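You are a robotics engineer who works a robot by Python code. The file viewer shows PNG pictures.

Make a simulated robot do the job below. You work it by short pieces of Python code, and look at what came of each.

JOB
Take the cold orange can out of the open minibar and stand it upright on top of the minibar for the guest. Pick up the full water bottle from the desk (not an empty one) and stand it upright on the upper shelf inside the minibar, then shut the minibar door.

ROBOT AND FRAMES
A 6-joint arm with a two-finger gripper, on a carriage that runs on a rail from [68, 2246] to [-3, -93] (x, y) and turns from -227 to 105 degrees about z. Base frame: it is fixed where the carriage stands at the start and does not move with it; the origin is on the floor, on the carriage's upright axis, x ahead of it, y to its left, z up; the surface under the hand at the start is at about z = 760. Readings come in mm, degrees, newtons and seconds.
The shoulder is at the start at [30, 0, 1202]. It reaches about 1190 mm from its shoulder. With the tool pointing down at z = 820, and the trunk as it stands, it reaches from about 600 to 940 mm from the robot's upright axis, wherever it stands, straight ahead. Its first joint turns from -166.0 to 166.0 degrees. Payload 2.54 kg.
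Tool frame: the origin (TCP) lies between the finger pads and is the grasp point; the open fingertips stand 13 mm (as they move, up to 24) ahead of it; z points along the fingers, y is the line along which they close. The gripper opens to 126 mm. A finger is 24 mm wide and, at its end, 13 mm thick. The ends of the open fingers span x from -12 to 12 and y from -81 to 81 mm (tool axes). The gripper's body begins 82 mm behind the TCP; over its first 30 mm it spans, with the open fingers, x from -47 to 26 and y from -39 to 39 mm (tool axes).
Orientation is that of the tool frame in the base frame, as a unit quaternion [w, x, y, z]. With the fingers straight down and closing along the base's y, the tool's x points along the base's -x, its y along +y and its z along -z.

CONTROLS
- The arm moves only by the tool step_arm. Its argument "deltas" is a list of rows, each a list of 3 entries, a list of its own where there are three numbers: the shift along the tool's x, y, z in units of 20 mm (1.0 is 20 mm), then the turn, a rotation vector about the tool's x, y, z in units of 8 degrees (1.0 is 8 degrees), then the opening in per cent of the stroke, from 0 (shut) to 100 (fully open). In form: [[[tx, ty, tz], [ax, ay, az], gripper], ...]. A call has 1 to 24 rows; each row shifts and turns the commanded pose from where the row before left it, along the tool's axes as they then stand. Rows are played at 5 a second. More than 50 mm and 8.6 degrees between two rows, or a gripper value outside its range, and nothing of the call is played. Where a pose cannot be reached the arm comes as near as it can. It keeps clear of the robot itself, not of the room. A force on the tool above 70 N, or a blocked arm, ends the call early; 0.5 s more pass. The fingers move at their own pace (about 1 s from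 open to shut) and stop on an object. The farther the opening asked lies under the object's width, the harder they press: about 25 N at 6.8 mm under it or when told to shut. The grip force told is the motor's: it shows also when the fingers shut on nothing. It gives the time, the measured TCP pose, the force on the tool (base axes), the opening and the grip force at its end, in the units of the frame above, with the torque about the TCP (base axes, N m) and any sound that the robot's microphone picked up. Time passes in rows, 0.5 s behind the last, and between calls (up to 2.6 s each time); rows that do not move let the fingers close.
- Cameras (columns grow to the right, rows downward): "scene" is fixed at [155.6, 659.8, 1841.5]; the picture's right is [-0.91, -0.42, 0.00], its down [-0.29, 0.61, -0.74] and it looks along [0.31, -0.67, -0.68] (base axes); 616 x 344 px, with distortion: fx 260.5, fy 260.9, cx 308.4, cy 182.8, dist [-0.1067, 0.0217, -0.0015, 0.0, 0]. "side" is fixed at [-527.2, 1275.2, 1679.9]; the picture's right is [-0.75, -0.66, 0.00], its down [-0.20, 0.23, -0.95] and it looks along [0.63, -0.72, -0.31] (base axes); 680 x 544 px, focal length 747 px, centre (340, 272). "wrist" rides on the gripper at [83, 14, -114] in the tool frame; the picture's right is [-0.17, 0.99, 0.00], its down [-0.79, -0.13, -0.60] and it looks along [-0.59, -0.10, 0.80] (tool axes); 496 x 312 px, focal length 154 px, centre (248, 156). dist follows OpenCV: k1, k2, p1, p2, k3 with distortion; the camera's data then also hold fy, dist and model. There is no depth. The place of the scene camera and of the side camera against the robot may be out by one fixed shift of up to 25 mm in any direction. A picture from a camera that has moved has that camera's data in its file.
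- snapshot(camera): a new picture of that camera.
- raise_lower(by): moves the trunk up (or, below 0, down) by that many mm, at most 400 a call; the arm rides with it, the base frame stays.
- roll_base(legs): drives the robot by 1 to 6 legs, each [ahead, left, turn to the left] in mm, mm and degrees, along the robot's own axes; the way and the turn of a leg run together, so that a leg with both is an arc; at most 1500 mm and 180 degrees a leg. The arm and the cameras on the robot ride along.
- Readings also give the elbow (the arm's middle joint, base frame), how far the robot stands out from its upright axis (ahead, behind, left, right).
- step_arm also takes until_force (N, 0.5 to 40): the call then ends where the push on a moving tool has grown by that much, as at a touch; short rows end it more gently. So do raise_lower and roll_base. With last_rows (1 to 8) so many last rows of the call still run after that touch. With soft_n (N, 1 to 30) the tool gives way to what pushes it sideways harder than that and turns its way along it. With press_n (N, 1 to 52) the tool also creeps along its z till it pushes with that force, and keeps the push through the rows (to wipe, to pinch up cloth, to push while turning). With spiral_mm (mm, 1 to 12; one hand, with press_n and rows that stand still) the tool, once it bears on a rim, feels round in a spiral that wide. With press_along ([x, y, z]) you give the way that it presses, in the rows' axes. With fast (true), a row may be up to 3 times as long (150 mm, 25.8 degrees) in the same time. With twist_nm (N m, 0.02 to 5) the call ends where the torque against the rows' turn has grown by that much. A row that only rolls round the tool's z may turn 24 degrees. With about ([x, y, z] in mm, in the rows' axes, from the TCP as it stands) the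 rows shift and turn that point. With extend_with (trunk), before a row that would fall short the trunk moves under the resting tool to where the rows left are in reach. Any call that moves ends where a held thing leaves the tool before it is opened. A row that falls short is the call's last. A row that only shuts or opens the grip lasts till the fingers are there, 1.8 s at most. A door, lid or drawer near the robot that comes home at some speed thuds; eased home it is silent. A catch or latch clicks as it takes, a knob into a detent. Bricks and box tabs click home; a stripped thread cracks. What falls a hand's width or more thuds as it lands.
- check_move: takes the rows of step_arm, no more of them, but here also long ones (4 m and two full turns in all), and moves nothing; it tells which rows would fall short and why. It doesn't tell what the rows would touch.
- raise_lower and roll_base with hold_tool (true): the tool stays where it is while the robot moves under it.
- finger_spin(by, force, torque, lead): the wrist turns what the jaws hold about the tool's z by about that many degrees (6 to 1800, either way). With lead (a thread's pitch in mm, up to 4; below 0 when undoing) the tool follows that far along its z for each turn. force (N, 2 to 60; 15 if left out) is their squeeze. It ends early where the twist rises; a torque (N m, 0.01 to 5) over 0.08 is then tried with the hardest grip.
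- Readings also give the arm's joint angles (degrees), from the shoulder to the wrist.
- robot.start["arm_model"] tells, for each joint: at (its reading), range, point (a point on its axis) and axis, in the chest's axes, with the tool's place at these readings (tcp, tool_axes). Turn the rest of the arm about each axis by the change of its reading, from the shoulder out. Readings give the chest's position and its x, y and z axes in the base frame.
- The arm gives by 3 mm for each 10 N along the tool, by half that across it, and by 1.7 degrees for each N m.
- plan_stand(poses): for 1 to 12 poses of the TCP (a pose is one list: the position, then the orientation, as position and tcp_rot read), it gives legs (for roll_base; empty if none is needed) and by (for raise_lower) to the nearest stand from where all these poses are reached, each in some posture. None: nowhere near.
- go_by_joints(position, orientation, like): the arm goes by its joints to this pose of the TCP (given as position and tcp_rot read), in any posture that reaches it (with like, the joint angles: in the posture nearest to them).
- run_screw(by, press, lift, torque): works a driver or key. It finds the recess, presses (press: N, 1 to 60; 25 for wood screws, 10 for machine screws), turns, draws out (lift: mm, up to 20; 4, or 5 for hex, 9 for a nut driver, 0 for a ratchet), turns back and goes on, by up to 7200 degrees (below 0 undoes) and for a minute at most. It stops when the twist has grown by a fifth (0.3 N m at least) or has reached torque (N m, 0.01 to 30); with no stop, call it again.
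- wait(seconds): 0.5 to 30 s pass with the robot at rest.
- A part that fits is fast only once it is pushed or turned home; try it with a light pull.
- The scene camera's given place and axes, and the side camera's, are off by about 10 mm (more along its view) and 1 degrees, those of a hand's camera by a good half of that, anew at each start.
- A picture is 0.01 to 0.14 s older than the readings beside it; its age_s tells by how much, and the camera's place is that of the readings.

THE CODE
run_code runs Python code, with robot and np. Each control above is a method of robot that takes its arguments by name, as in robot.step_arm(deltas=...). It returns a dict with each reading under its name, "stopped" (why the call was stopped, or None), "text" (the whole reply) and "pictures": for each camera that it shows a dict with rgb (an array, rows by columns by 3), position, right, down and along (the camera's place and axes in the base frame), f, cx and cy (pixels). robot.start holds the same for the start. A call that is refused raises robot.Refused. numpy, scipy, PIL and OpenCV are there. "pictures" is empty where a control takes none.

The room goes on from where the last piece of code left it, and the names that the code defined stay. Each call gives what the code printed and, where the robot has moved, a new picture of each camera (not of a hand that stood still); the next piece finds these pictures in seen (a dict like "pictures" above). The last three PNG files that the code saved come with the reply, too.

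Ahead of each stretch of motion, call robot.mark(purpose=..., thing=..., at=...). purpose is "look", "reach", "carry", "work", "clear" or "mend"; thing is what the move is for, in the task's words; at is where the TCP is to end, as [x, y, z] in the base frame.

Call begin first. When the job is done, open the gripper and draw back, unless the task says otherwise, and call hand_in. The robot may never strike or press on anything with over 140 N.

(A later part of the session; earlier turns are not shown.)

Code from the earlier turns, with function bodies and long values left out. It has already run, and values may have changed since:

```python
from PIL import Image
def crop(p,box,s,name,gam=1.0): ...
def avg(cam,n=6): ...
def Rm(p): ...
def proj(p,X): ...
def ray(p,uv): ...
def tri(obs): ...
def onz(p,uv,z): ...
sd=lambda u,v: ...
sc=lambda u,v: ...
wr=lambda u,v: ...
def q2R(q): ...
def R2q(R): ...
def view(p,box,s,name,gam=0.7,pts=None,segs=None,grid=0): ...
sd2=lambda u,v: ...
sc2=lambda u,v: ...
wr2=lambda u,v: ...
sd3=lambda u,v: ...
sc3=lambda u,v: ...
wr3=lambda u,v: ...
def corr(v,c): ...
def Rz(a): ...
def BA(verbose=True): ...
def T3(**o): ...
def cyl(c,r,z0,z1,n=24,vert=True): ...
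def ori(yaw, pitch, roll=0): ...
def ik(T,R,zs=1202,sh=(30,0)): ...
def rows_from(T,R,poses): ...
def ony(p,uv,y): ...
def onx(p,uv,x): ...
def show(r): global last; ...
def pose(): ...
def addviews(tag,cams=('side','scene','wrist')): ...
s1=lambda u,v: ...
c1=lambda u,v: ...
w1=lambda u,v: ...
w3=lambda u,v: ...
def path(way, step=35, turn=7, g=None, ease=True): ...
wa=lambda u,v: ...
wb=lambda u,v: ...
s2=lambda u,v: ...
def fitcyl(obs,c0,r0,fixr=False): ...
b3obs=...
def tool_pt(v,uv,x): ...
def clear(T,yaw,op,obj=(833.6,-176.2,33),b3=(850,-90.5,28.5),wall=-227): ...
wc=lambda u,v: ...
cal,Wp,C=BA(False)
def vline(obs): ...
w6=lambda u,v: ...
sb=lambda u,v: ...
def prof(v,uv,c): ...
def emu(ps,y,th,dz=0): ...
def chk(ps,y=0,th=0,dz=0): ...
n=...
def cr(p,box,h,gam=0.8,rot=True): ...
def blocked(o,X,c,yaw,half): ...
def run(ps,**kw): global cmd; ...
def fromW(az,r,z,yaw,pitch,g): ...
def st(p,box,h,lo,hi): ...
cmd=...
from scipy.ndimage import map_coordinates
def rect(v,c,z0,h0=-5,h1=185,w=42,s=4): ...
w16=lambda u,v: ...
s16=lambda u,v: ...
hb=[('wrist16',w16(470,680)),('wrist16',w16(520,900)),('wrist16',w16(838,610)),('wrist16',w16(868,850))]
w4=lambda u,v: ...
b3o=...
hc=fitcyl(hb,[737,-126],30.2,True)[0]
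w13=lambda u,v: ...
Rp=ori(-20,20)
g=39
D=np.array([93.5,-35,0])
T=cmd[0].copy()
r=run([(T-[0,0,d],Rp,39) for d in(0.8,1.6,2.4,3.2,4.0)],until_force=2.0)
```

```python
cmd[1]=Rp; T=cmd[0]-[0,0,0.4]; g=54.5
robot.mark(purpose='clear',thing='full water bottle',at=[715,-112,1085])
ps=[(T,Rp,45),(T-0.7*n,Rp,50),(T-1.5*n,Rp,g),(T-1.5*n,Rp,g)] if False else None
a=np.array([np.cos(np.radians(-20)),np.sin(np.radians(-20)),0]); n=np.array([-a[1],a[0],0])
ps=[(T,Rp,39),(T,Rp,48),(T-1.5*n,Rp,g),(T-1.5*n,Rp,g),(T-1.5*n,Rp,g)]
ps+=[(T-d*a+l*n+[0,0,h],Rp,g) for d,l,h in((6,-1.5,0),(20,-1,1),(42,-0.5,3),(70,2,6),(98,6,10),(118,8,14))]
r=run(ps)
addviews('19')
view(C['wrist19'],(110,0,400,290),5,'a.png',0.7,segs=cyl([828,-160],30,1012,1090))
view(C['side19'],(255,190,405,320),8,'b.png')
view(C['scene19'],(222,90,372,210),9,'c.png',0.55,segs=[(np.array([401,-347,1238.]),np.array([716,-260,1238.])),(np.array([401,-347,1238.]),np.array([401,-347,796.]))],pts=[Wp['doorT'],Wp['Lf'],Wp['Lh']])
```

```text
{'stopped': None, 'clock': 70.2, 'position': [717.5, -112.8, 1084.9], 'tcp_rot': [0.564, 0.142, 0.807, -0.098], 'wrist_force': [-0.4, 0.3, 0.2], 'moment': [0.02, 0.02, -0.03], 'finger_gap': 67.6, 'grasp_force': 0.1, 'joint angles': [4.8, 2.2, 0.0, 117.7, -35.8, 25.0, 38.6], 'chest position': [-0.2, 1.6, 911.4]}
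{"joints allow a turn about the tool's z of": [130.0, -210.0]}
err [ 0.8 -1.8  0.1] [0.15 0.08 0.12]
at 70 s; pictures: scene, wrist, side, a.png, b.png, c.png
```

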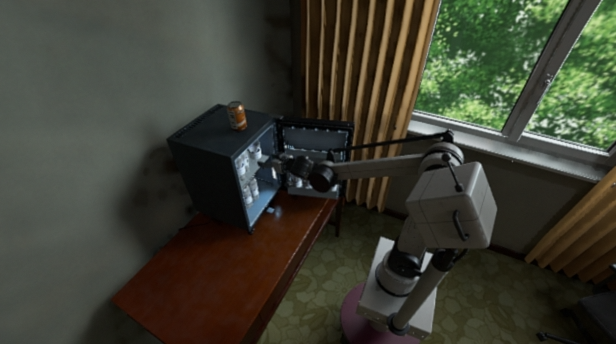

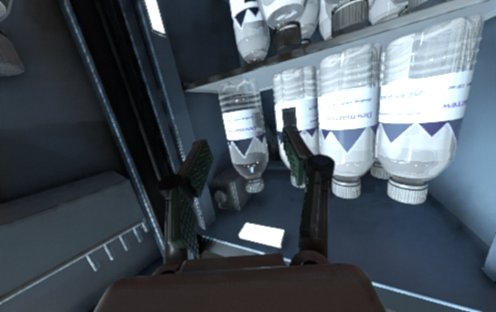

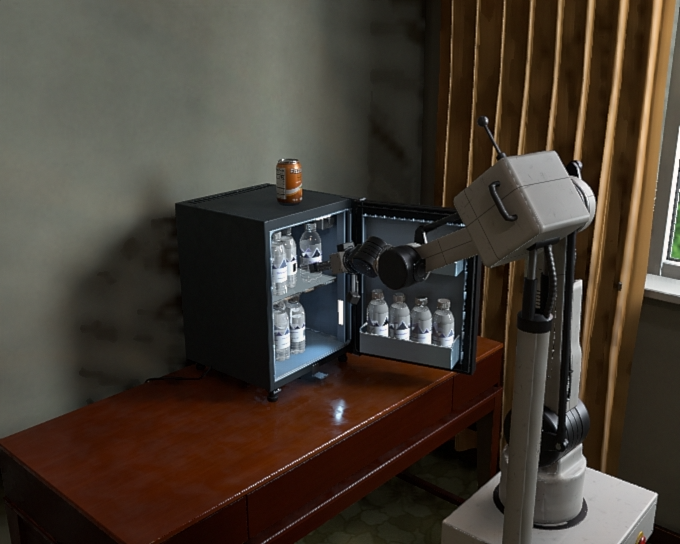

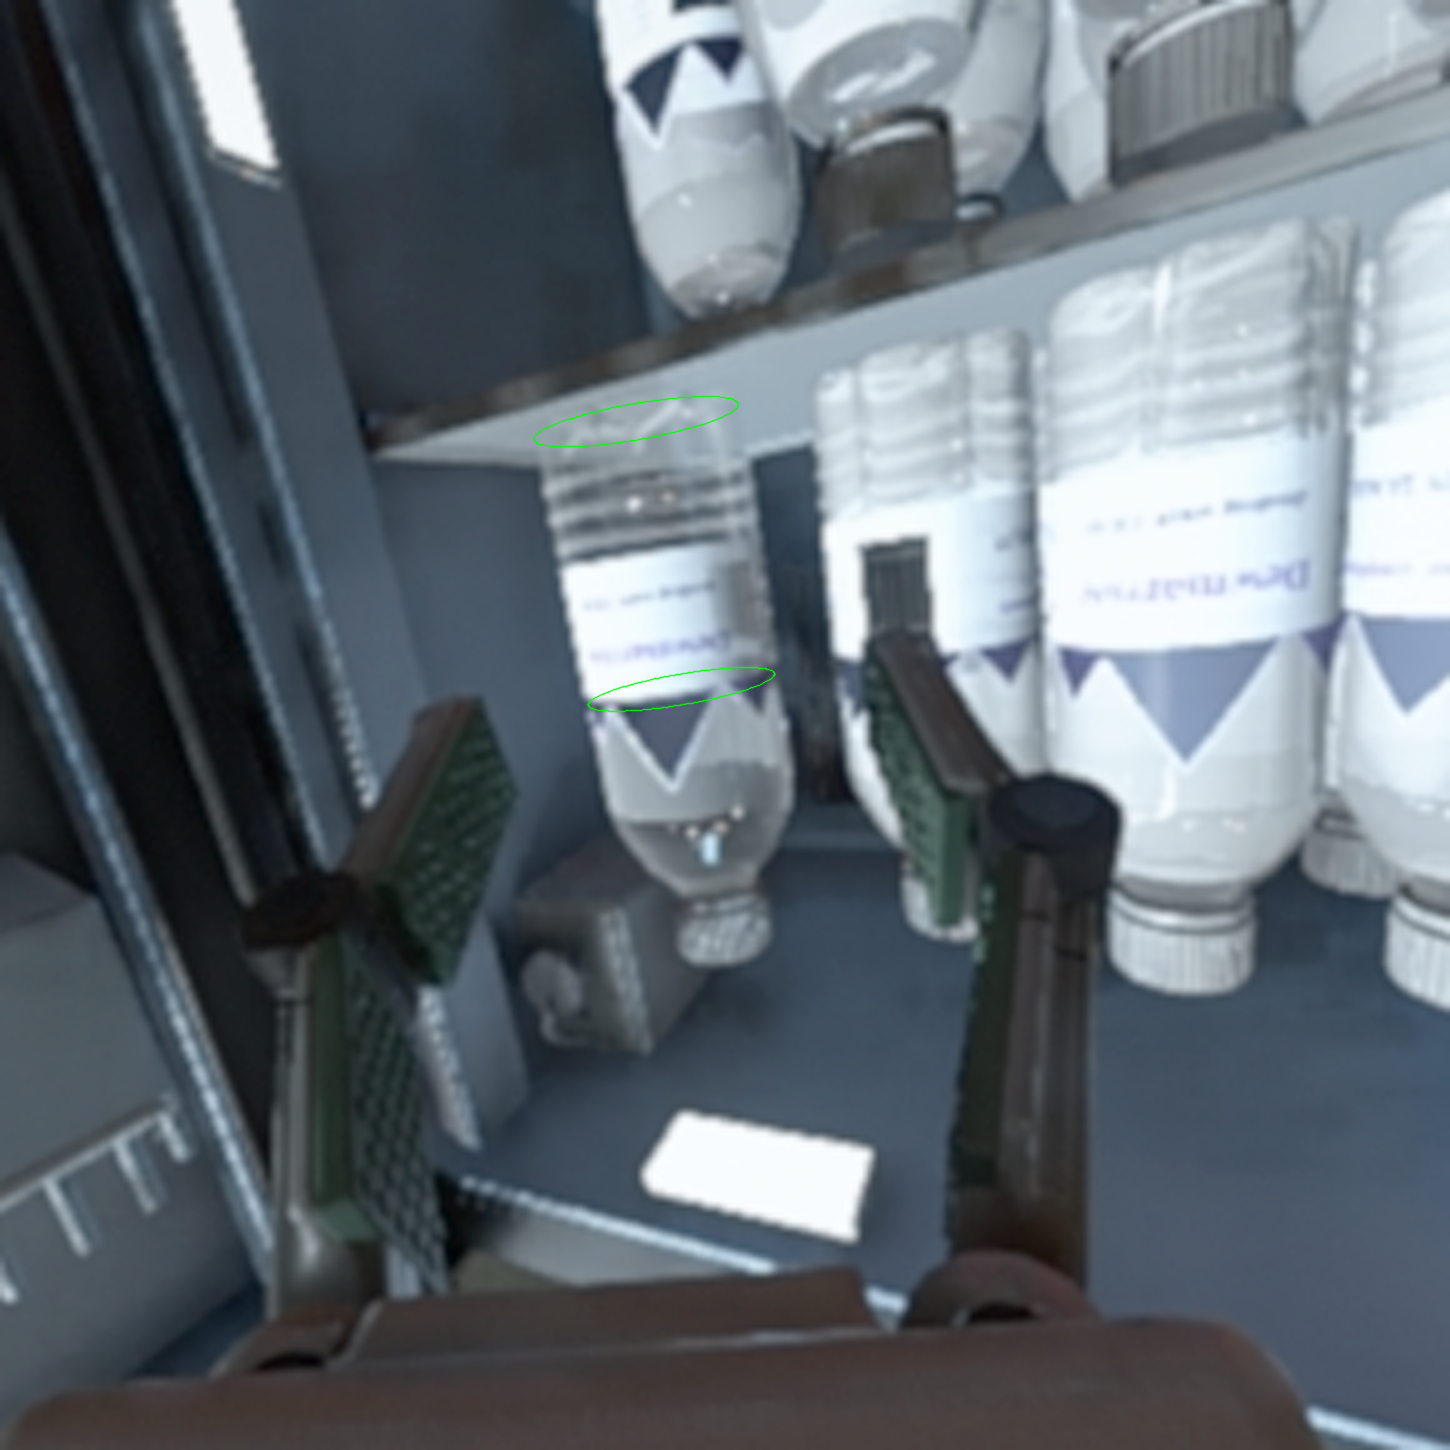

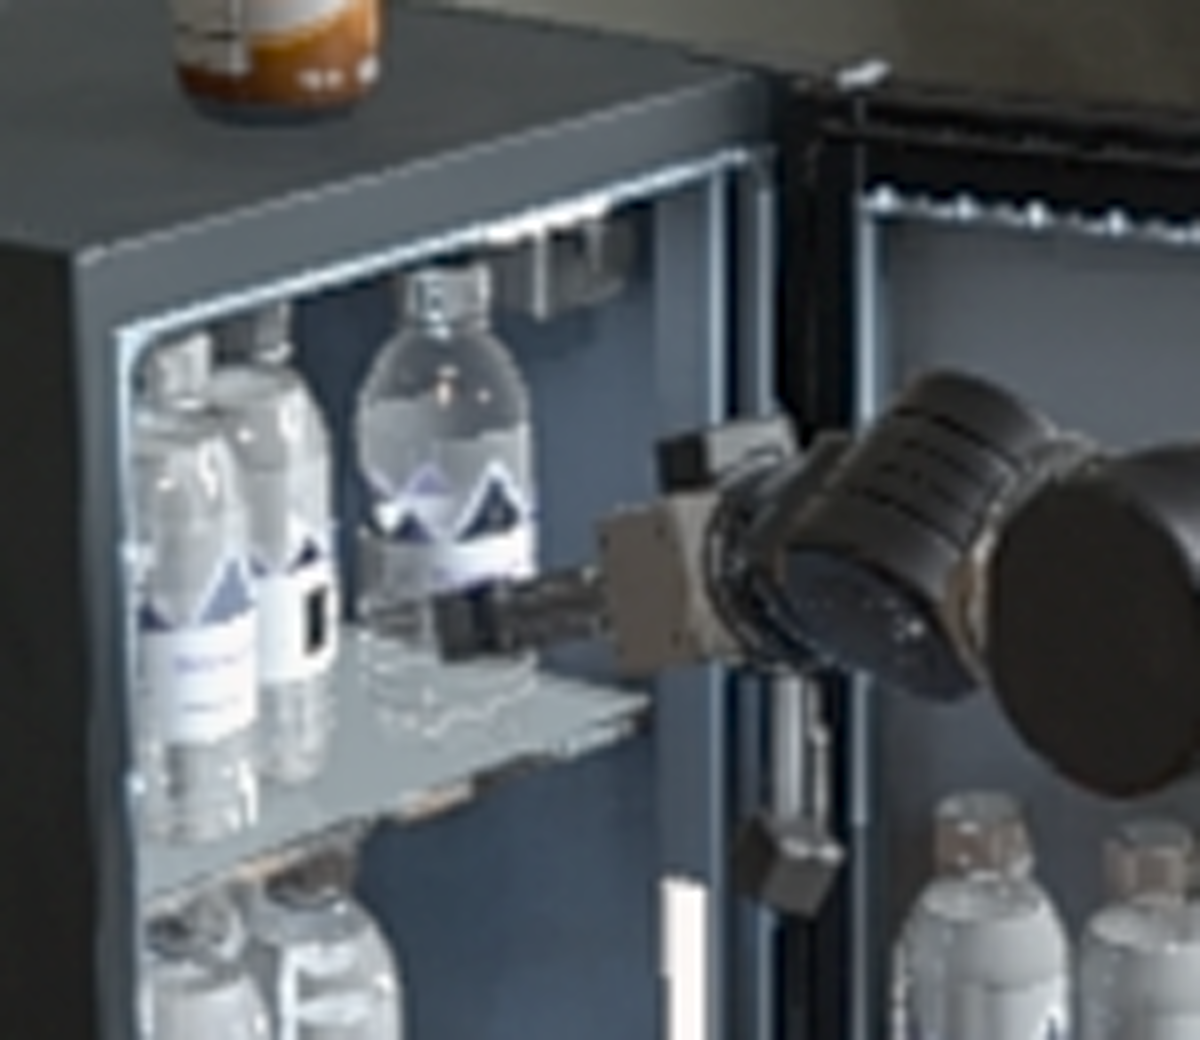

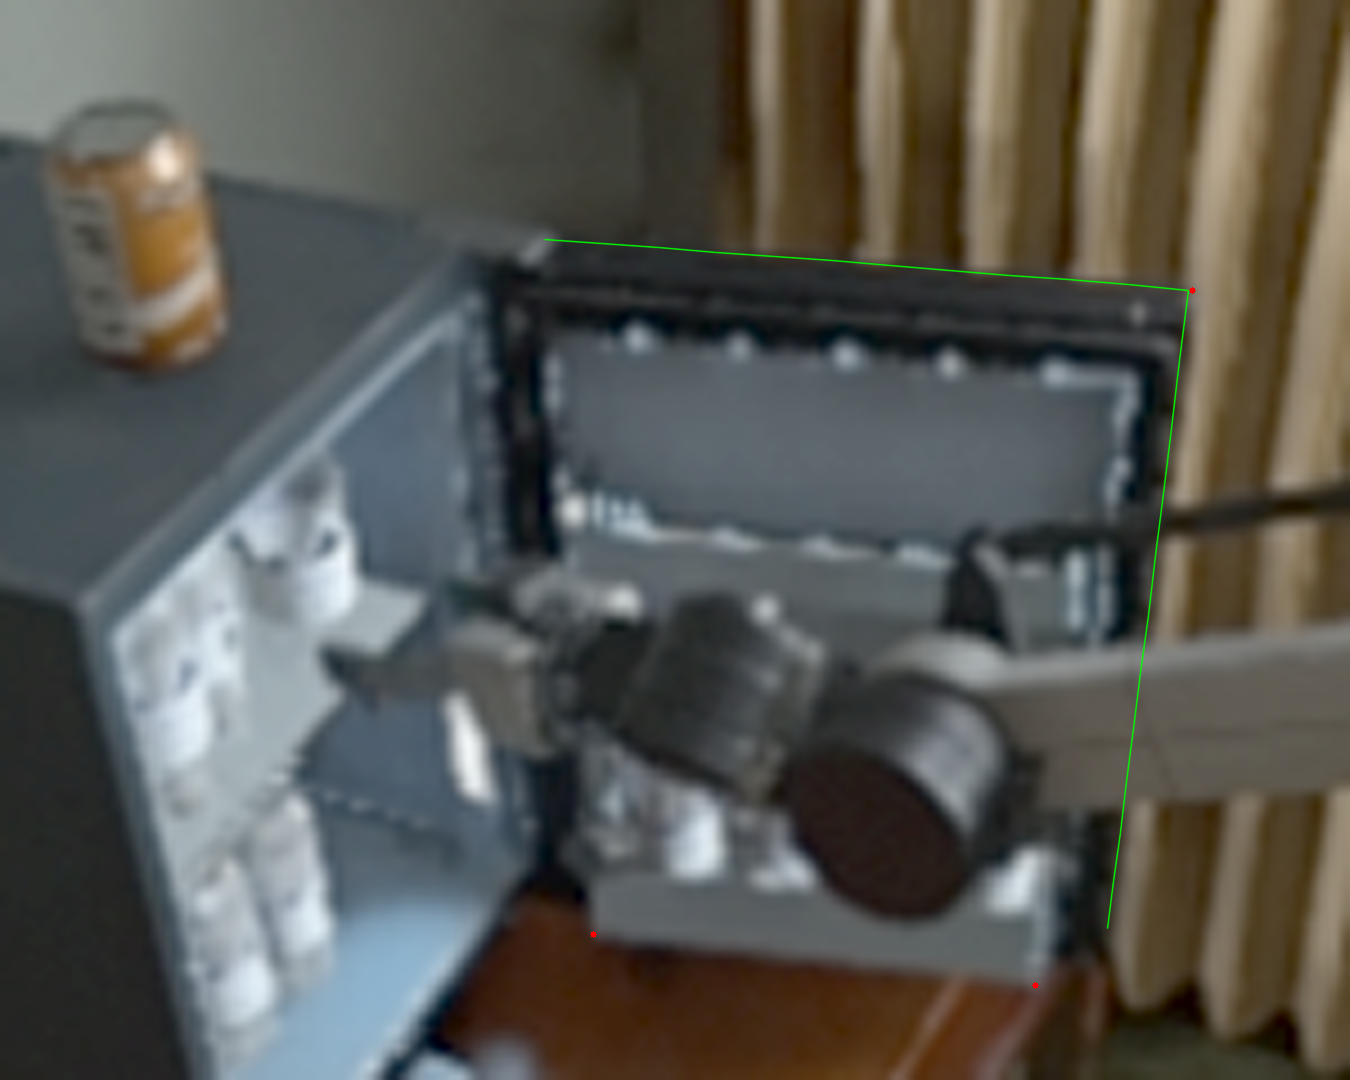

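```python
H=np.array([722,-241.])
def dpt(phi,s,off,z=1224):
    f=np.radians(phi); return np.array([*(H+s*np.array([np.cos(f),np.sin(f)])+(18+off)*np.array([-np.sin(f),np.cos(f)])),z])
S0=dpt(195.2,168,30); print(S0)
ps=path([[*cmd[0],-20,20,0],[662,-106,1140,-20,33,0],[617,-160,1268,-21,62,0],[590,-250,1305,-22,80,0],[S0[0]+1,S0[1]+4,1283,-22,85,0],[*S0,-22,85,0]],step=36,turn=7.5)
N=24; w=np.array([min(1,(i+1)/7,(N-i+1.5)/8) for i in range(N)]); f=np.cumsum(w)/w.sum()
arc=[(dpt(199.5+(104-199.5)*x,168+(250-168)*x,17-3*x),ori(-22+22*x,85),0) for x in f]
for p in ps+arc[::3]: print(p[0].round(),ik(p[0],p[1],911.4,(30,1.6)))
c=robot.check_move(deltas=rows_from(cmd[0],cmd[1],ps))['text']; c2=robot.check_move(deltas=rows_from(cmd[0],cmd[1],ps[::3]+arc[::2]+[(dpt(89,255,14),ori(1,85),0)]))['text']; print(len(ps),c,c2)
if c.startswith('every') and c2.startswith('every'):
    robot.mark(purpose='reach',thing='minibar door',at=S0.round().tolist())
    r=run(ps)
    addviews('20')
    view(C['side20'],(300,70,500,300),5,'a.png',0.55)
    view(C['wrist20'],(0,0,496,312),2.5,'b.png',0.55)
```

```text
[ 572.4623095  -331.36857375 1224.        ]
[ 708. -109. 1092.] [  4.   0. 116. -34.  26.  37.]
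[ 691. -107. 1106.] [  4.  -3. 112. -30.  29.  33.]
[ 668. -106. 1131.] [  5.  -6. 104. -23.  34.  28.]
[ 652. -108. 1161.] [  6.  -8.  97. -18.  40.  22.]
[ 641. -117. 1192.] [  8.  -7.  90. -13.  45.  18.]
[ 633. -129. 1223.] [10. -5. 83. -9. 51. 14.]
[ 624. -146. 1251.] [12. -2. 77. -6. 57. 10.]
[ 614. -166. 1273.] [15.  2. 72. -3. 64.  7.]
[ 605. -194. 1290.] [18.  6. 68. -1. 71.  3.]
[ 596. -225. 1301.] [22. 11. 64. -0. 77.  0.]
[ 588. -257. 1305.] [25. 15. 62.  1. 81. -3.]
[ 581. -290. 1300.] [28. 17. 62.  1. 83. -6.]
[ 575. -322. 1289.] [31. 19. 63.  1. 85. -9.]
[ 573. -330. 1258.] [ 32.  17.  68.   1.  85. -10.]
[ 572. -331. 1235.] [ 32.  16.  72.   1.  85. -10.]
[ 572. -331. 1224.] [ 32.  16.  74.   1.  85. -10.]
[ 574. -328. 1224.] [ 32.  16.  74.   1.  85. -10.]
[ 559. -312. 1224.] [ 31.  13.  74.   1.  85. -11.]
[ 536. -273. 1224.] [ 29.   7.  75.   1.  85. -12.]
[ 522. -218. 1224.] [ 24.   2.  76.   1.  85. -11.]
[ 524. -159. 1224.] [18. -0. 76.  1. 85. -8.]
[ 544. -100. 1224.] [11.  0. 76.  0. 85. -5.]
[ 581.  -47. 1224.] [ 5.  4. 76.  0. 85. -2.]
[ 616.  -16. 1224.] [ 2.  9. 75.  0. 85. -1.]
16 every row is in reach every row is in reach
{'stopped': None, 'clock': 73.9, 'position': [572.9, -331.2, 1223.5], 'tcp_rot': [0.043, 0.189, 0.981, -0.01], 'wrist_force': [0.9, -0.1, 0.1], 'moment': [-0.01, 0.01, 0.0], 'finger_gap': 0.0, 'grasp_force': 20.0, 'joint angles': [31.8, 15.6, 0.0, 73.4, 0.7, 85.1, -9.9], 'chest position': [-0.1, 1.6, 911.4]}
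{"joints allow a turn about the tool's z of": [180.0, -160.0]}
err [ 0.4  0.2 -0.5] [-0.2   0.02  0.18]
at 74 s; pictures: scene, wrist, side, a.png, b.png
```

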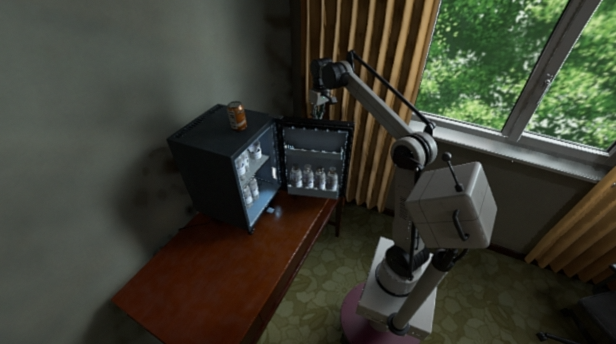

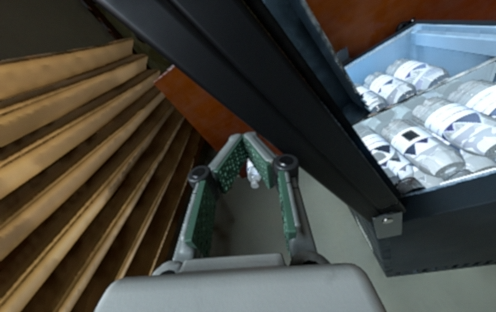

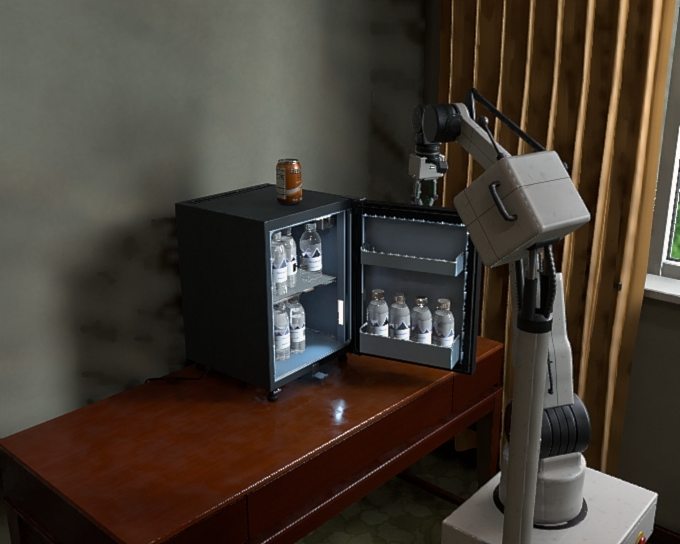

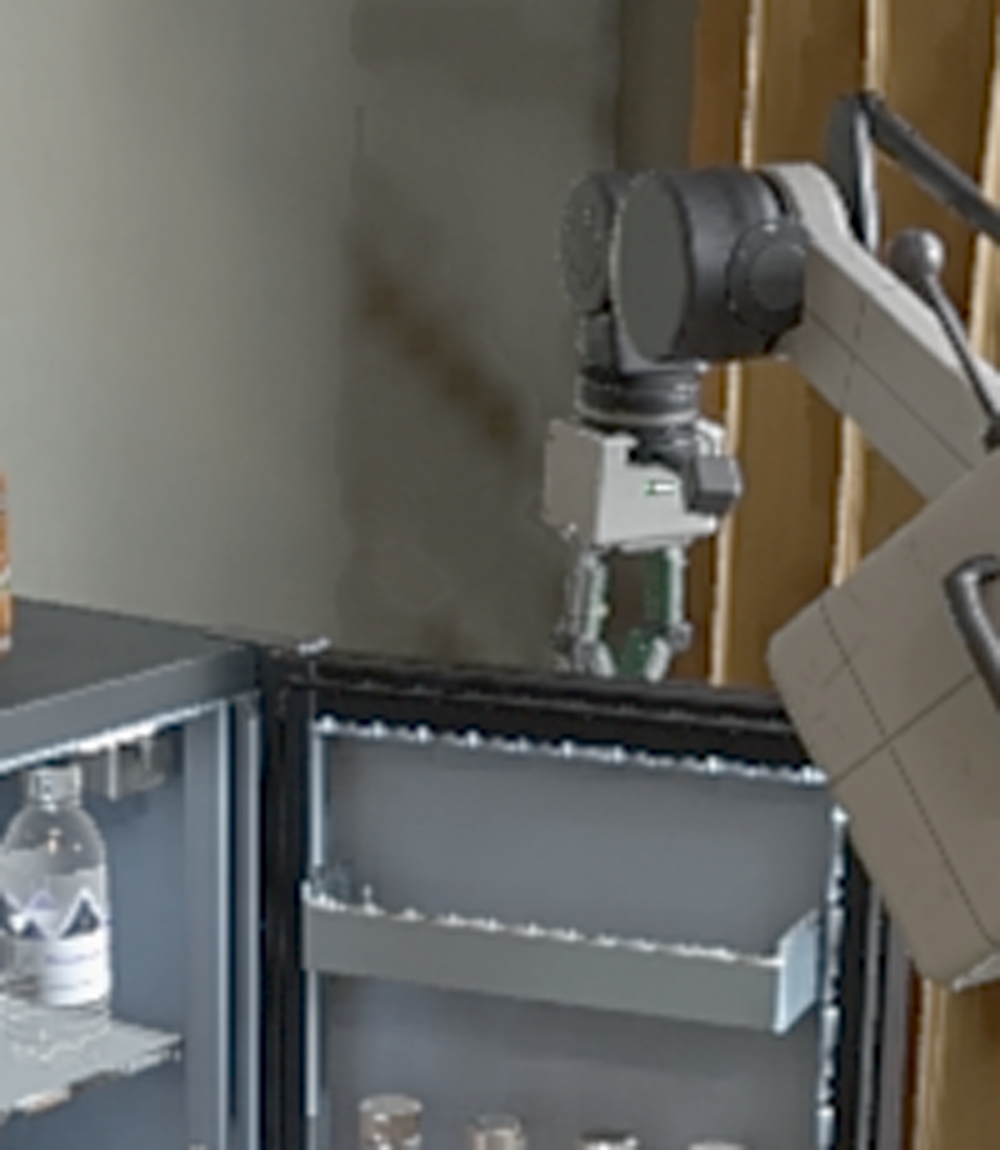

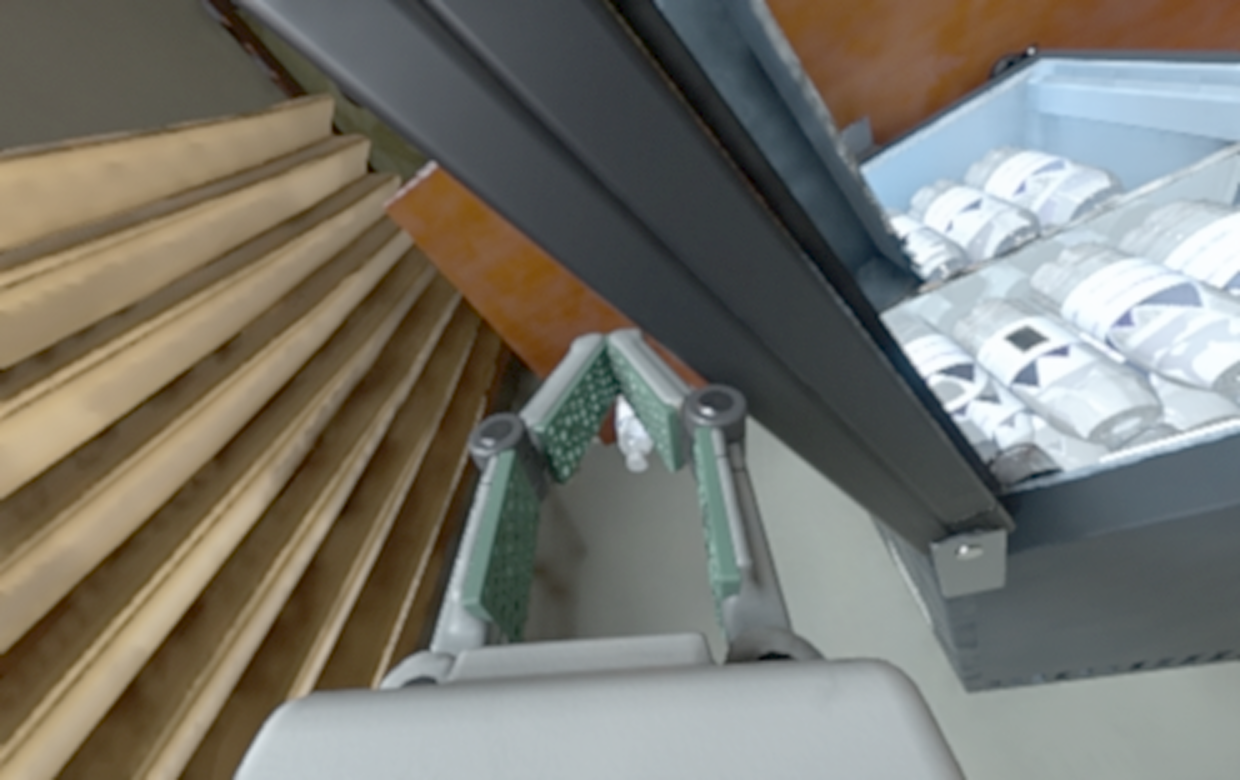

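```python
def off(phi,yaw):
    d=np.radians(phi-90-(yaw+90)); return 29*abs(np.cos(d))+12*abs(np.sin(d))
arc=[]
for x in f:
    phi=195.2+(103-195.2)*x; yaw=-22+22*x
    arc.append((dpt(phi,168+(245-168)*x,30 if phi>133 else min(30,off(phi,yaw))),ori(yaw,85),0))
robot.mark(purpose='work',thing='minibar door',at=dpt(91.4,248,12).round().tolist())
r=run(arc); print(r['text'][-200:])
addviews('21')
view(C['wrist21'],(0,0,496,312),2.5,'b.png',0.55)
```

```text
{'stopped': None, 'clock': 79.1, 'position': [633.3, -12.7, 1224.1], 'tcp_rot': [0.045, 0.0, 0.999, -0.001], 'wrist_force': [0.1, -0.8, 0.1], 'moment': [0.0, 0.03, -0.02], 'finger_gap': 0.0, 'grasp_force': 20.2, 'joint angles': [1.4, 10.7, 0.0, 74.9, 0.0, 84.8, -1.1], 'chest position': [-0.2, 1.6, 911.4]}
{"joints allow a turn about the tool's z of": [170.0, -170.0]}
err [ 1.7 -2.3  0.1] [-0.11 -0.16 -0.  ]
 358.0]
robot x, y, heading: [-0.8, 0.7, 0.4]
stands out: [671.0, 238.0, 2478.0, 329.0]
chest position: [-0.2, 1.6, 911.4]
chest axes: [[1.0, 0.0021, 0.0001], [-0.0021, 1.0, 0.0], [-0.0001, 0.0, 1.0]]
at 79 s; pictures: scene, wrist, side, b.png
```

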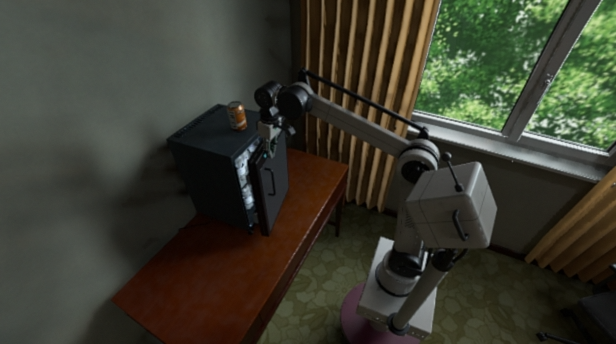

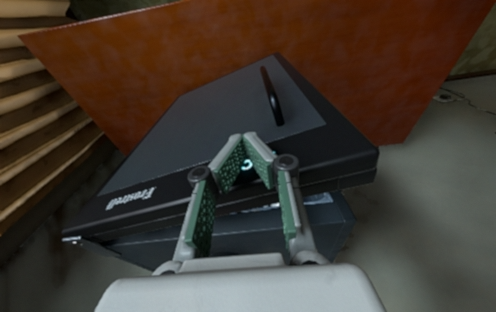

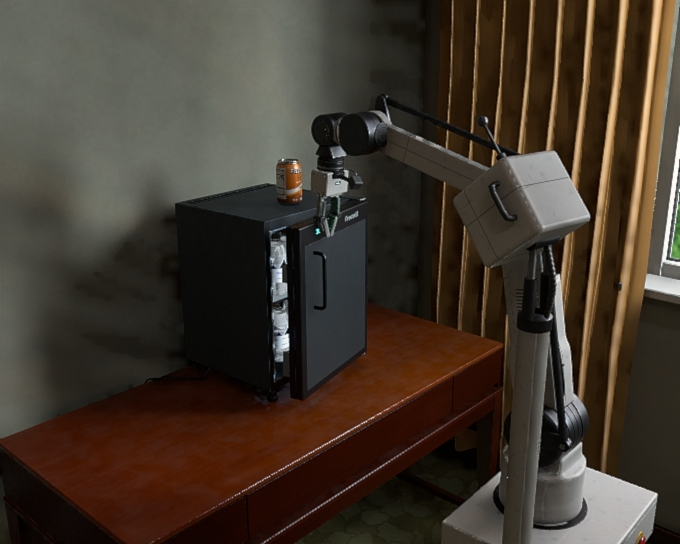

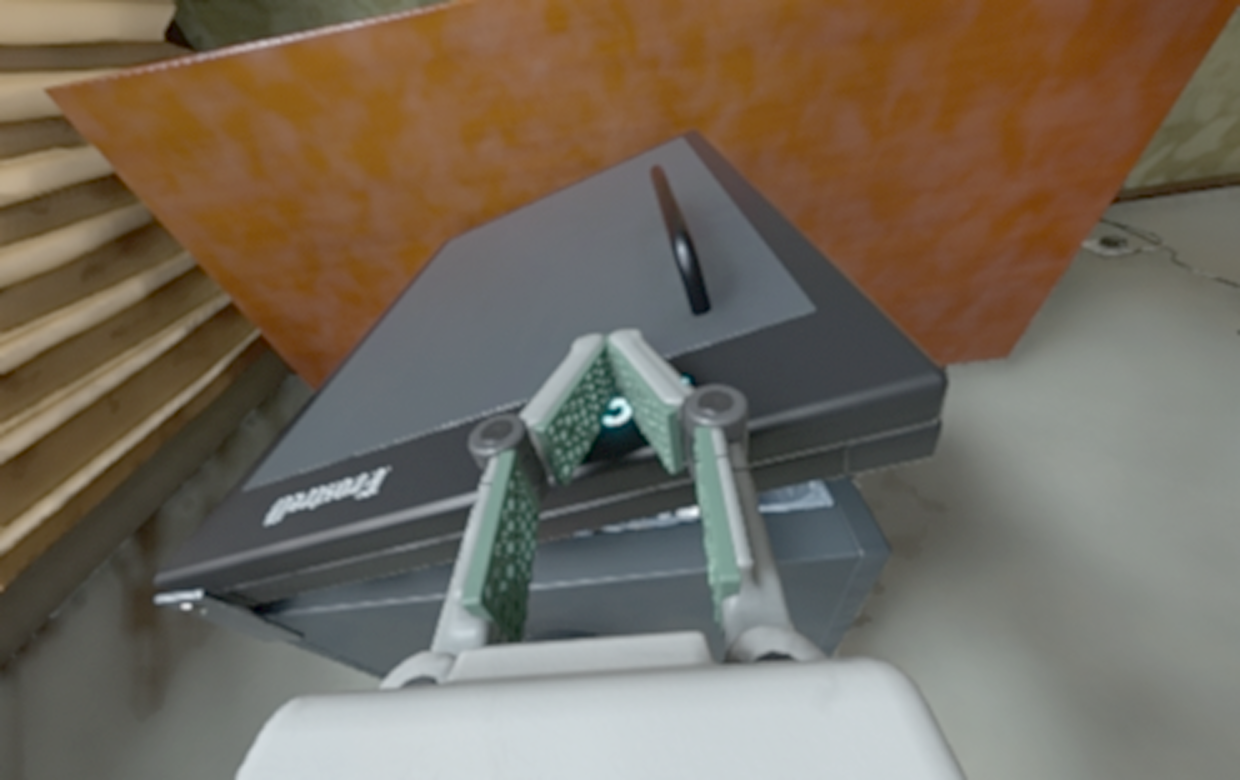

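```python
p=C['wrist21']; w=lambda u,v:(u/2.5,v/2.5)
A_=onz(p,w(946,378),1238); B_=onz(p,w(160,585),1238); print(A_.round(),B_.round(),onz(p,w(186,605),1246).round())
ud=(A_-B_)/np.linalg.norm(A_-B_); phi=np.degrees(np.arctan2(ud[1],ud[0])); od=np.array([-ud[1],ud[0],0]); print('phi',phi)
def ondoor(p,uv):
    d=ray(p,uv); X=p['position']+d*((A_-p['position'])@od)/(d@od); return round(float((X[:2]-H)@ud[:2])),round(float(X[2]))
print('display',[ondoor(p,w(*uv)) for uv in((585,460),(617,410),(697,380))],'logo',ondoor(p,w(390,480)),'handle',ondoor(p,w(700,312)))
T=pose()[0]; print('tcp s',(T[:2]-H)@ud[:2],'off',(T-A_)@od)
view(C['side21'],(255,165,385,275),10,'a.png',0.5)
```

```text
[ 636.   87. 1238.] [ 711. -262. 1238.] [ 719. -247. 1246.]
phi 102.1546460961445
display [(222, 1232), (235, 1211), (269, 1207)] logo (118, 1212) handle (279, 1161)
tcp s 241.85804521508913 off 23.464350060378823
at 79 s; pictures: a.png
```

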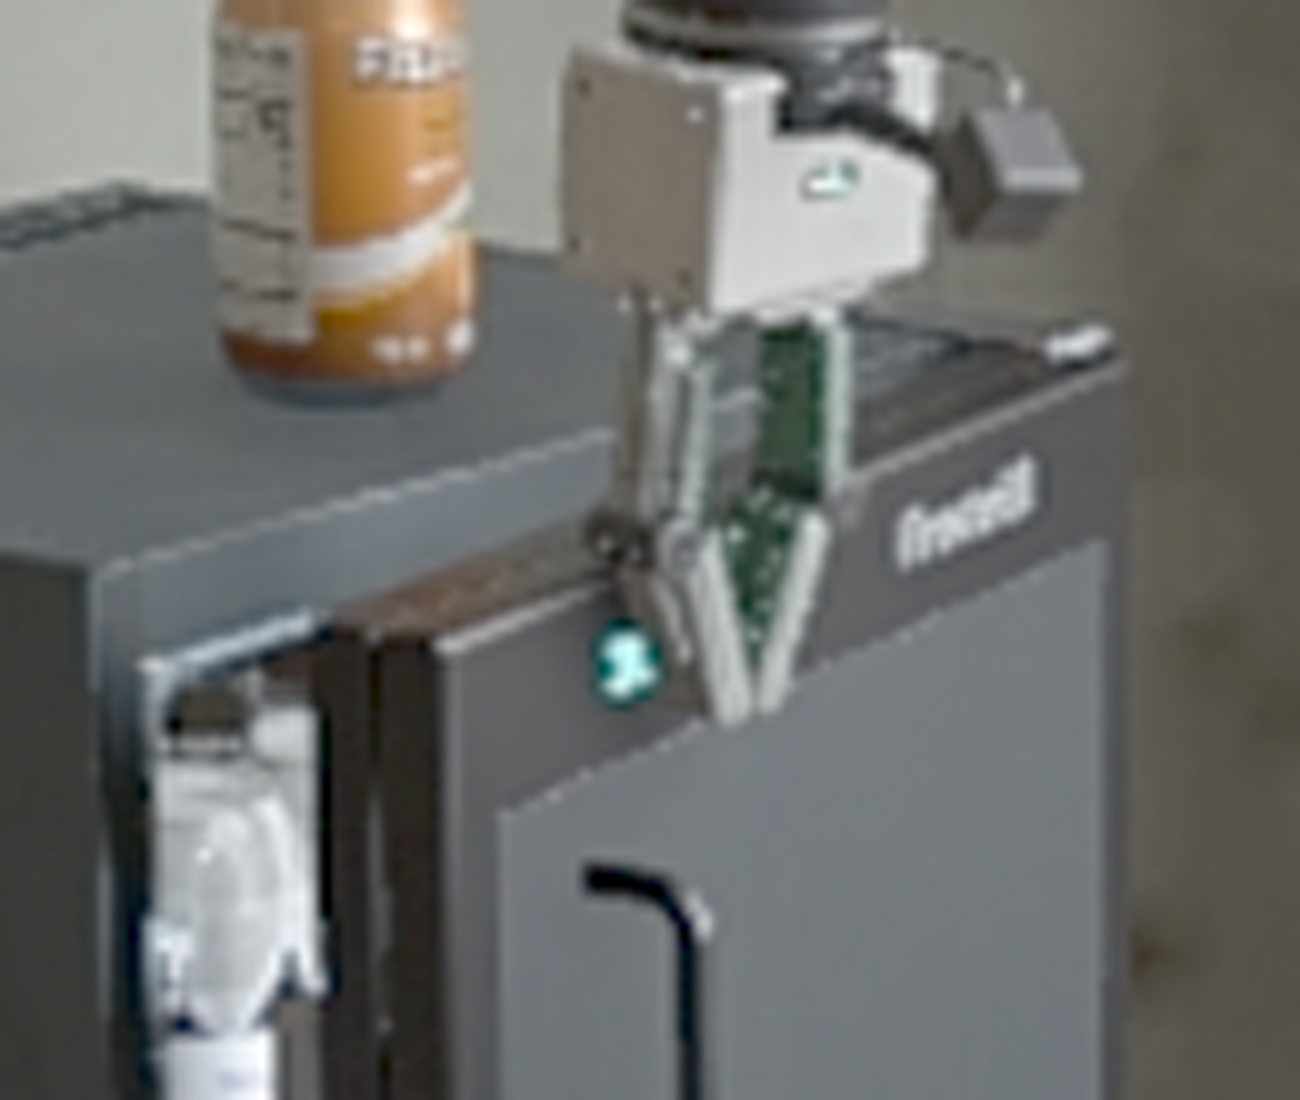

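```python
robot.mark(purpose='work',thing='minibar door',at=[685,-57,1224])
Rd=ori(0,85)
pts=[(636,-26),(642,-42),(650,-53),(659,-56),(667,-56),(673,-56)]+[(x,-56) for x in np.arange(676,699,2.0)]
r=run([(np.array([x,y,1224.]),Rd,0) for x,y in pts],until_force=8); print(r['text'][-300:])
addviews('22')
view(C['side22'],(240,150,390,420),4,'a.png',0.5)
view(C['wrist22'],(0,0,496,312),2.5,'b.png',0.55)
```

```text
{'stopped': "stopped in row 10: the force on the tool changed by as much as was asked; the commanded pose now lies on the row's line, as far along as the tool got", 'clock': 83.2, 'position': [677.6, -56.1, 1222.3], 'tcp_rot': [0.043, 0.002, 0.999, -0.001], 'wrist_force': [-1.2, -0.5, -0.8], 'moment': [0.0, 0.01, 0.01], 'finger_gap': 0.0, 'grasp_force': 19.4, 'joint angles': [5.3, 17.6, 0.0, 73.1, 0.3, 85.1, -5.1], 'chest position': [-0.2, 1.5, 911.4]}
{"joints allow a turn about the tool's z of": [170.0, -160.0], 'heard': 'click', 'stopped in row 10': "the force on the tool changed by as much as was asked; the commanded pose now lies on the row's line, as far along as the tool got"}
err [-20.4  -0.1  -1.7] [-0.1   0.07 -0.23]
6.0, 238.0, 2478.0, 329.0]
chest position: [-0.2, 1.5, 911.4]
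chest axes: [[1.0, 0.002, 0.0001], [-0.002, 1.0, 0.0], [-0.0001, 0.0, 1.0]]
heard: click
stopped in row 10: the force on the tool changed by as much as was asked; the commanded pose now lies on the row's line, as far along as the tool got
at 83 s; pictures: scene, wrist, side, a.png, b.png
```

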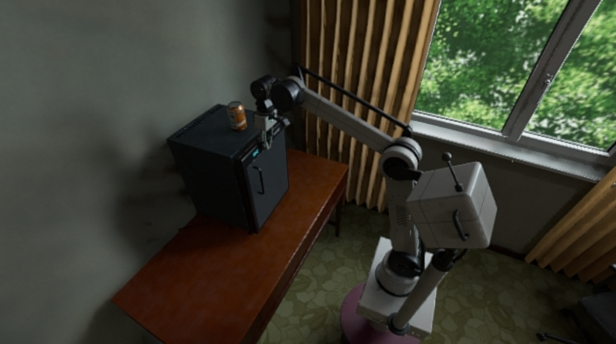

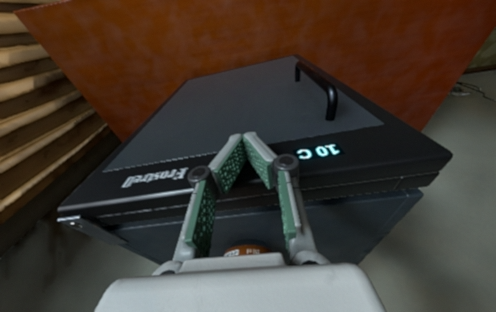

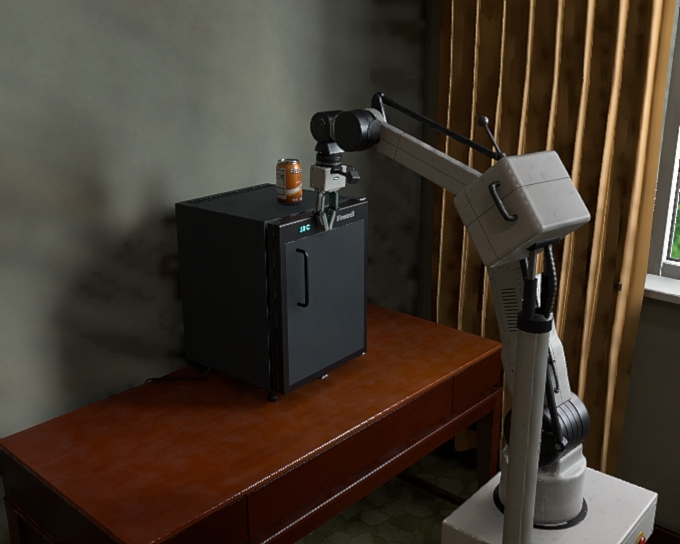

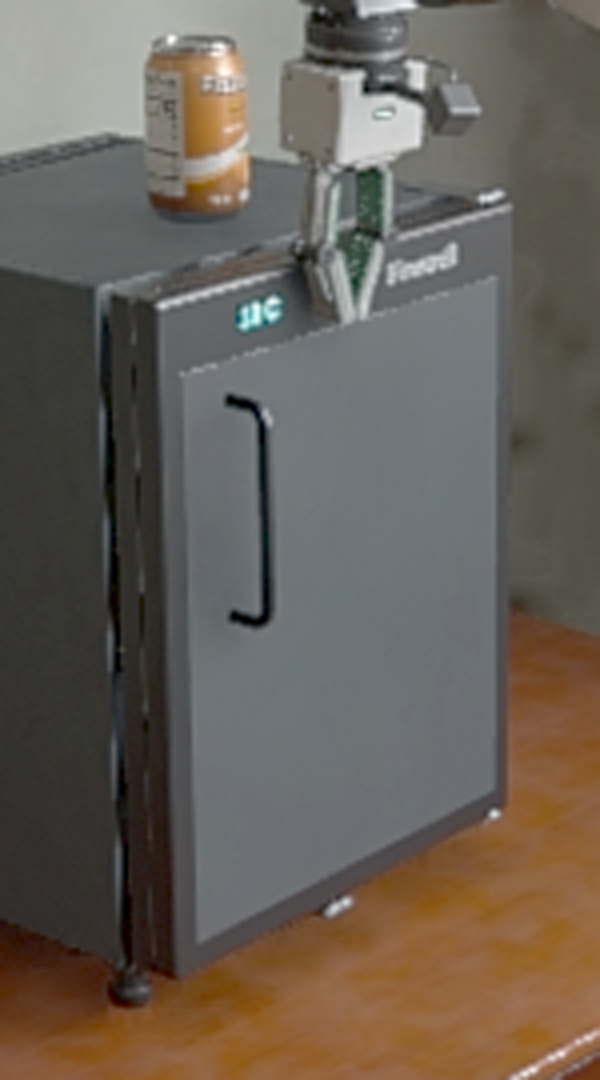

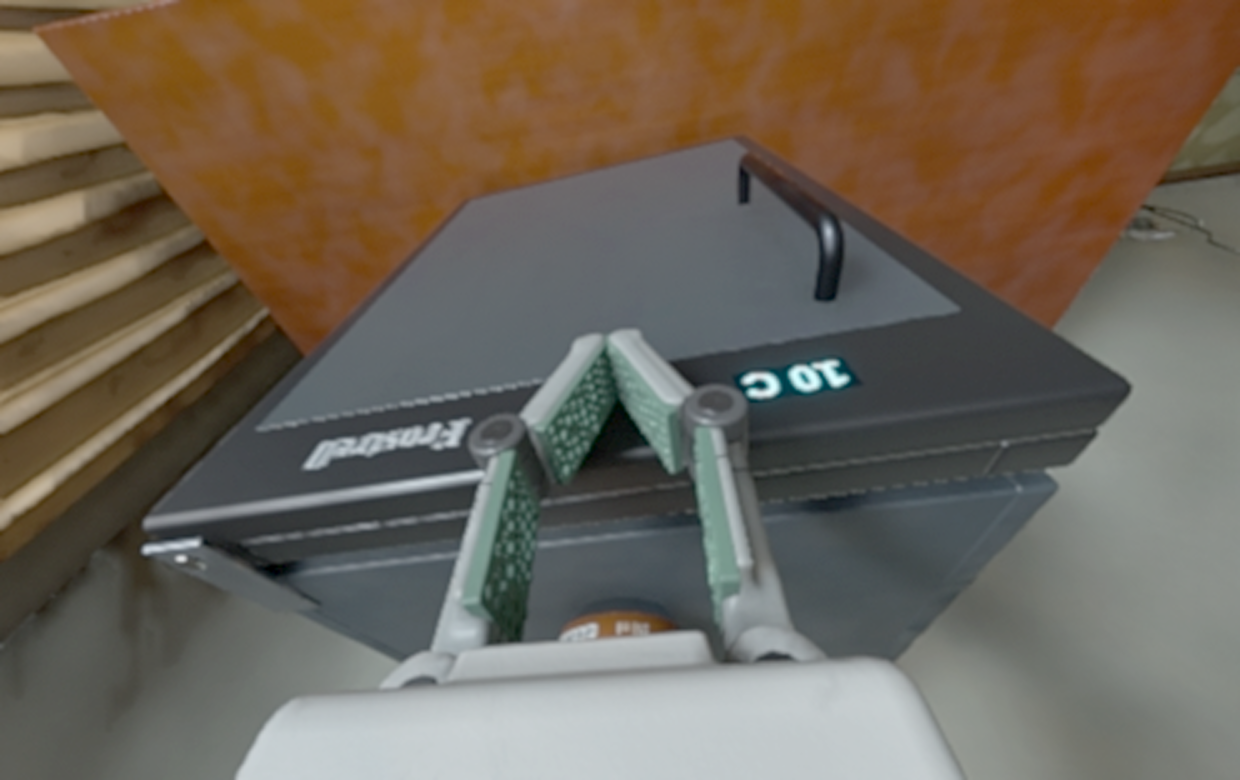

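```python
p=C['wrist22']
def ang(a,b,z):
    A,B=onz(p,w(*a),z),onz(p,w(*b),z); return A.round(1),B.round(1),round(float(np.degrees(np.arctan2(*(B-A)[[1,0]]))),2)
print('outer',ang((146,527),(1130,392),1240)); print('seam',ang((245,543),(1097,430),1240)); print('cab',ang((290,573),(1055,487),1242))
xx,yy=np.meshgrid(np.arange(660,800,.25),np.arange(120,-280,-.25),indexing='ij')
U=proj(p,np.stack([xx,yy,0*xx+1240],-1).reshape(-1,3))-.5
im=np.stack([map_coordinates(p['rgb'][...,k].astype(float),[U[:,1],U[:,0]],order=3).reshape(xx.shape) for k in range(3)],-1).clip(0,255)
Image.fromarray((255*(im/255)**.5).astype(np.uint8)[::-1]).save('a.png')
view(p,(340,130,470,230),10,'b.png',0.45)
view(C['scene22'],(215,115,300,240),9,'c.png',0.45)
```

```text
outer (array([ 700.7, -250.9, 1240. ]), array([ 692. ,   95.6, 1240. ]), 91.44)
seam (array([ 719.8, -223.4, 1240. ]), array([ 708.8,   96.6, 1240. ]), 91.97)
cab (array([ 745.4, -221.5, 1242. ]), array([ 738.1,   97.8, 1242. ]), 91.32)
at 83 s; pictures: a.png, b.png, c.png
```

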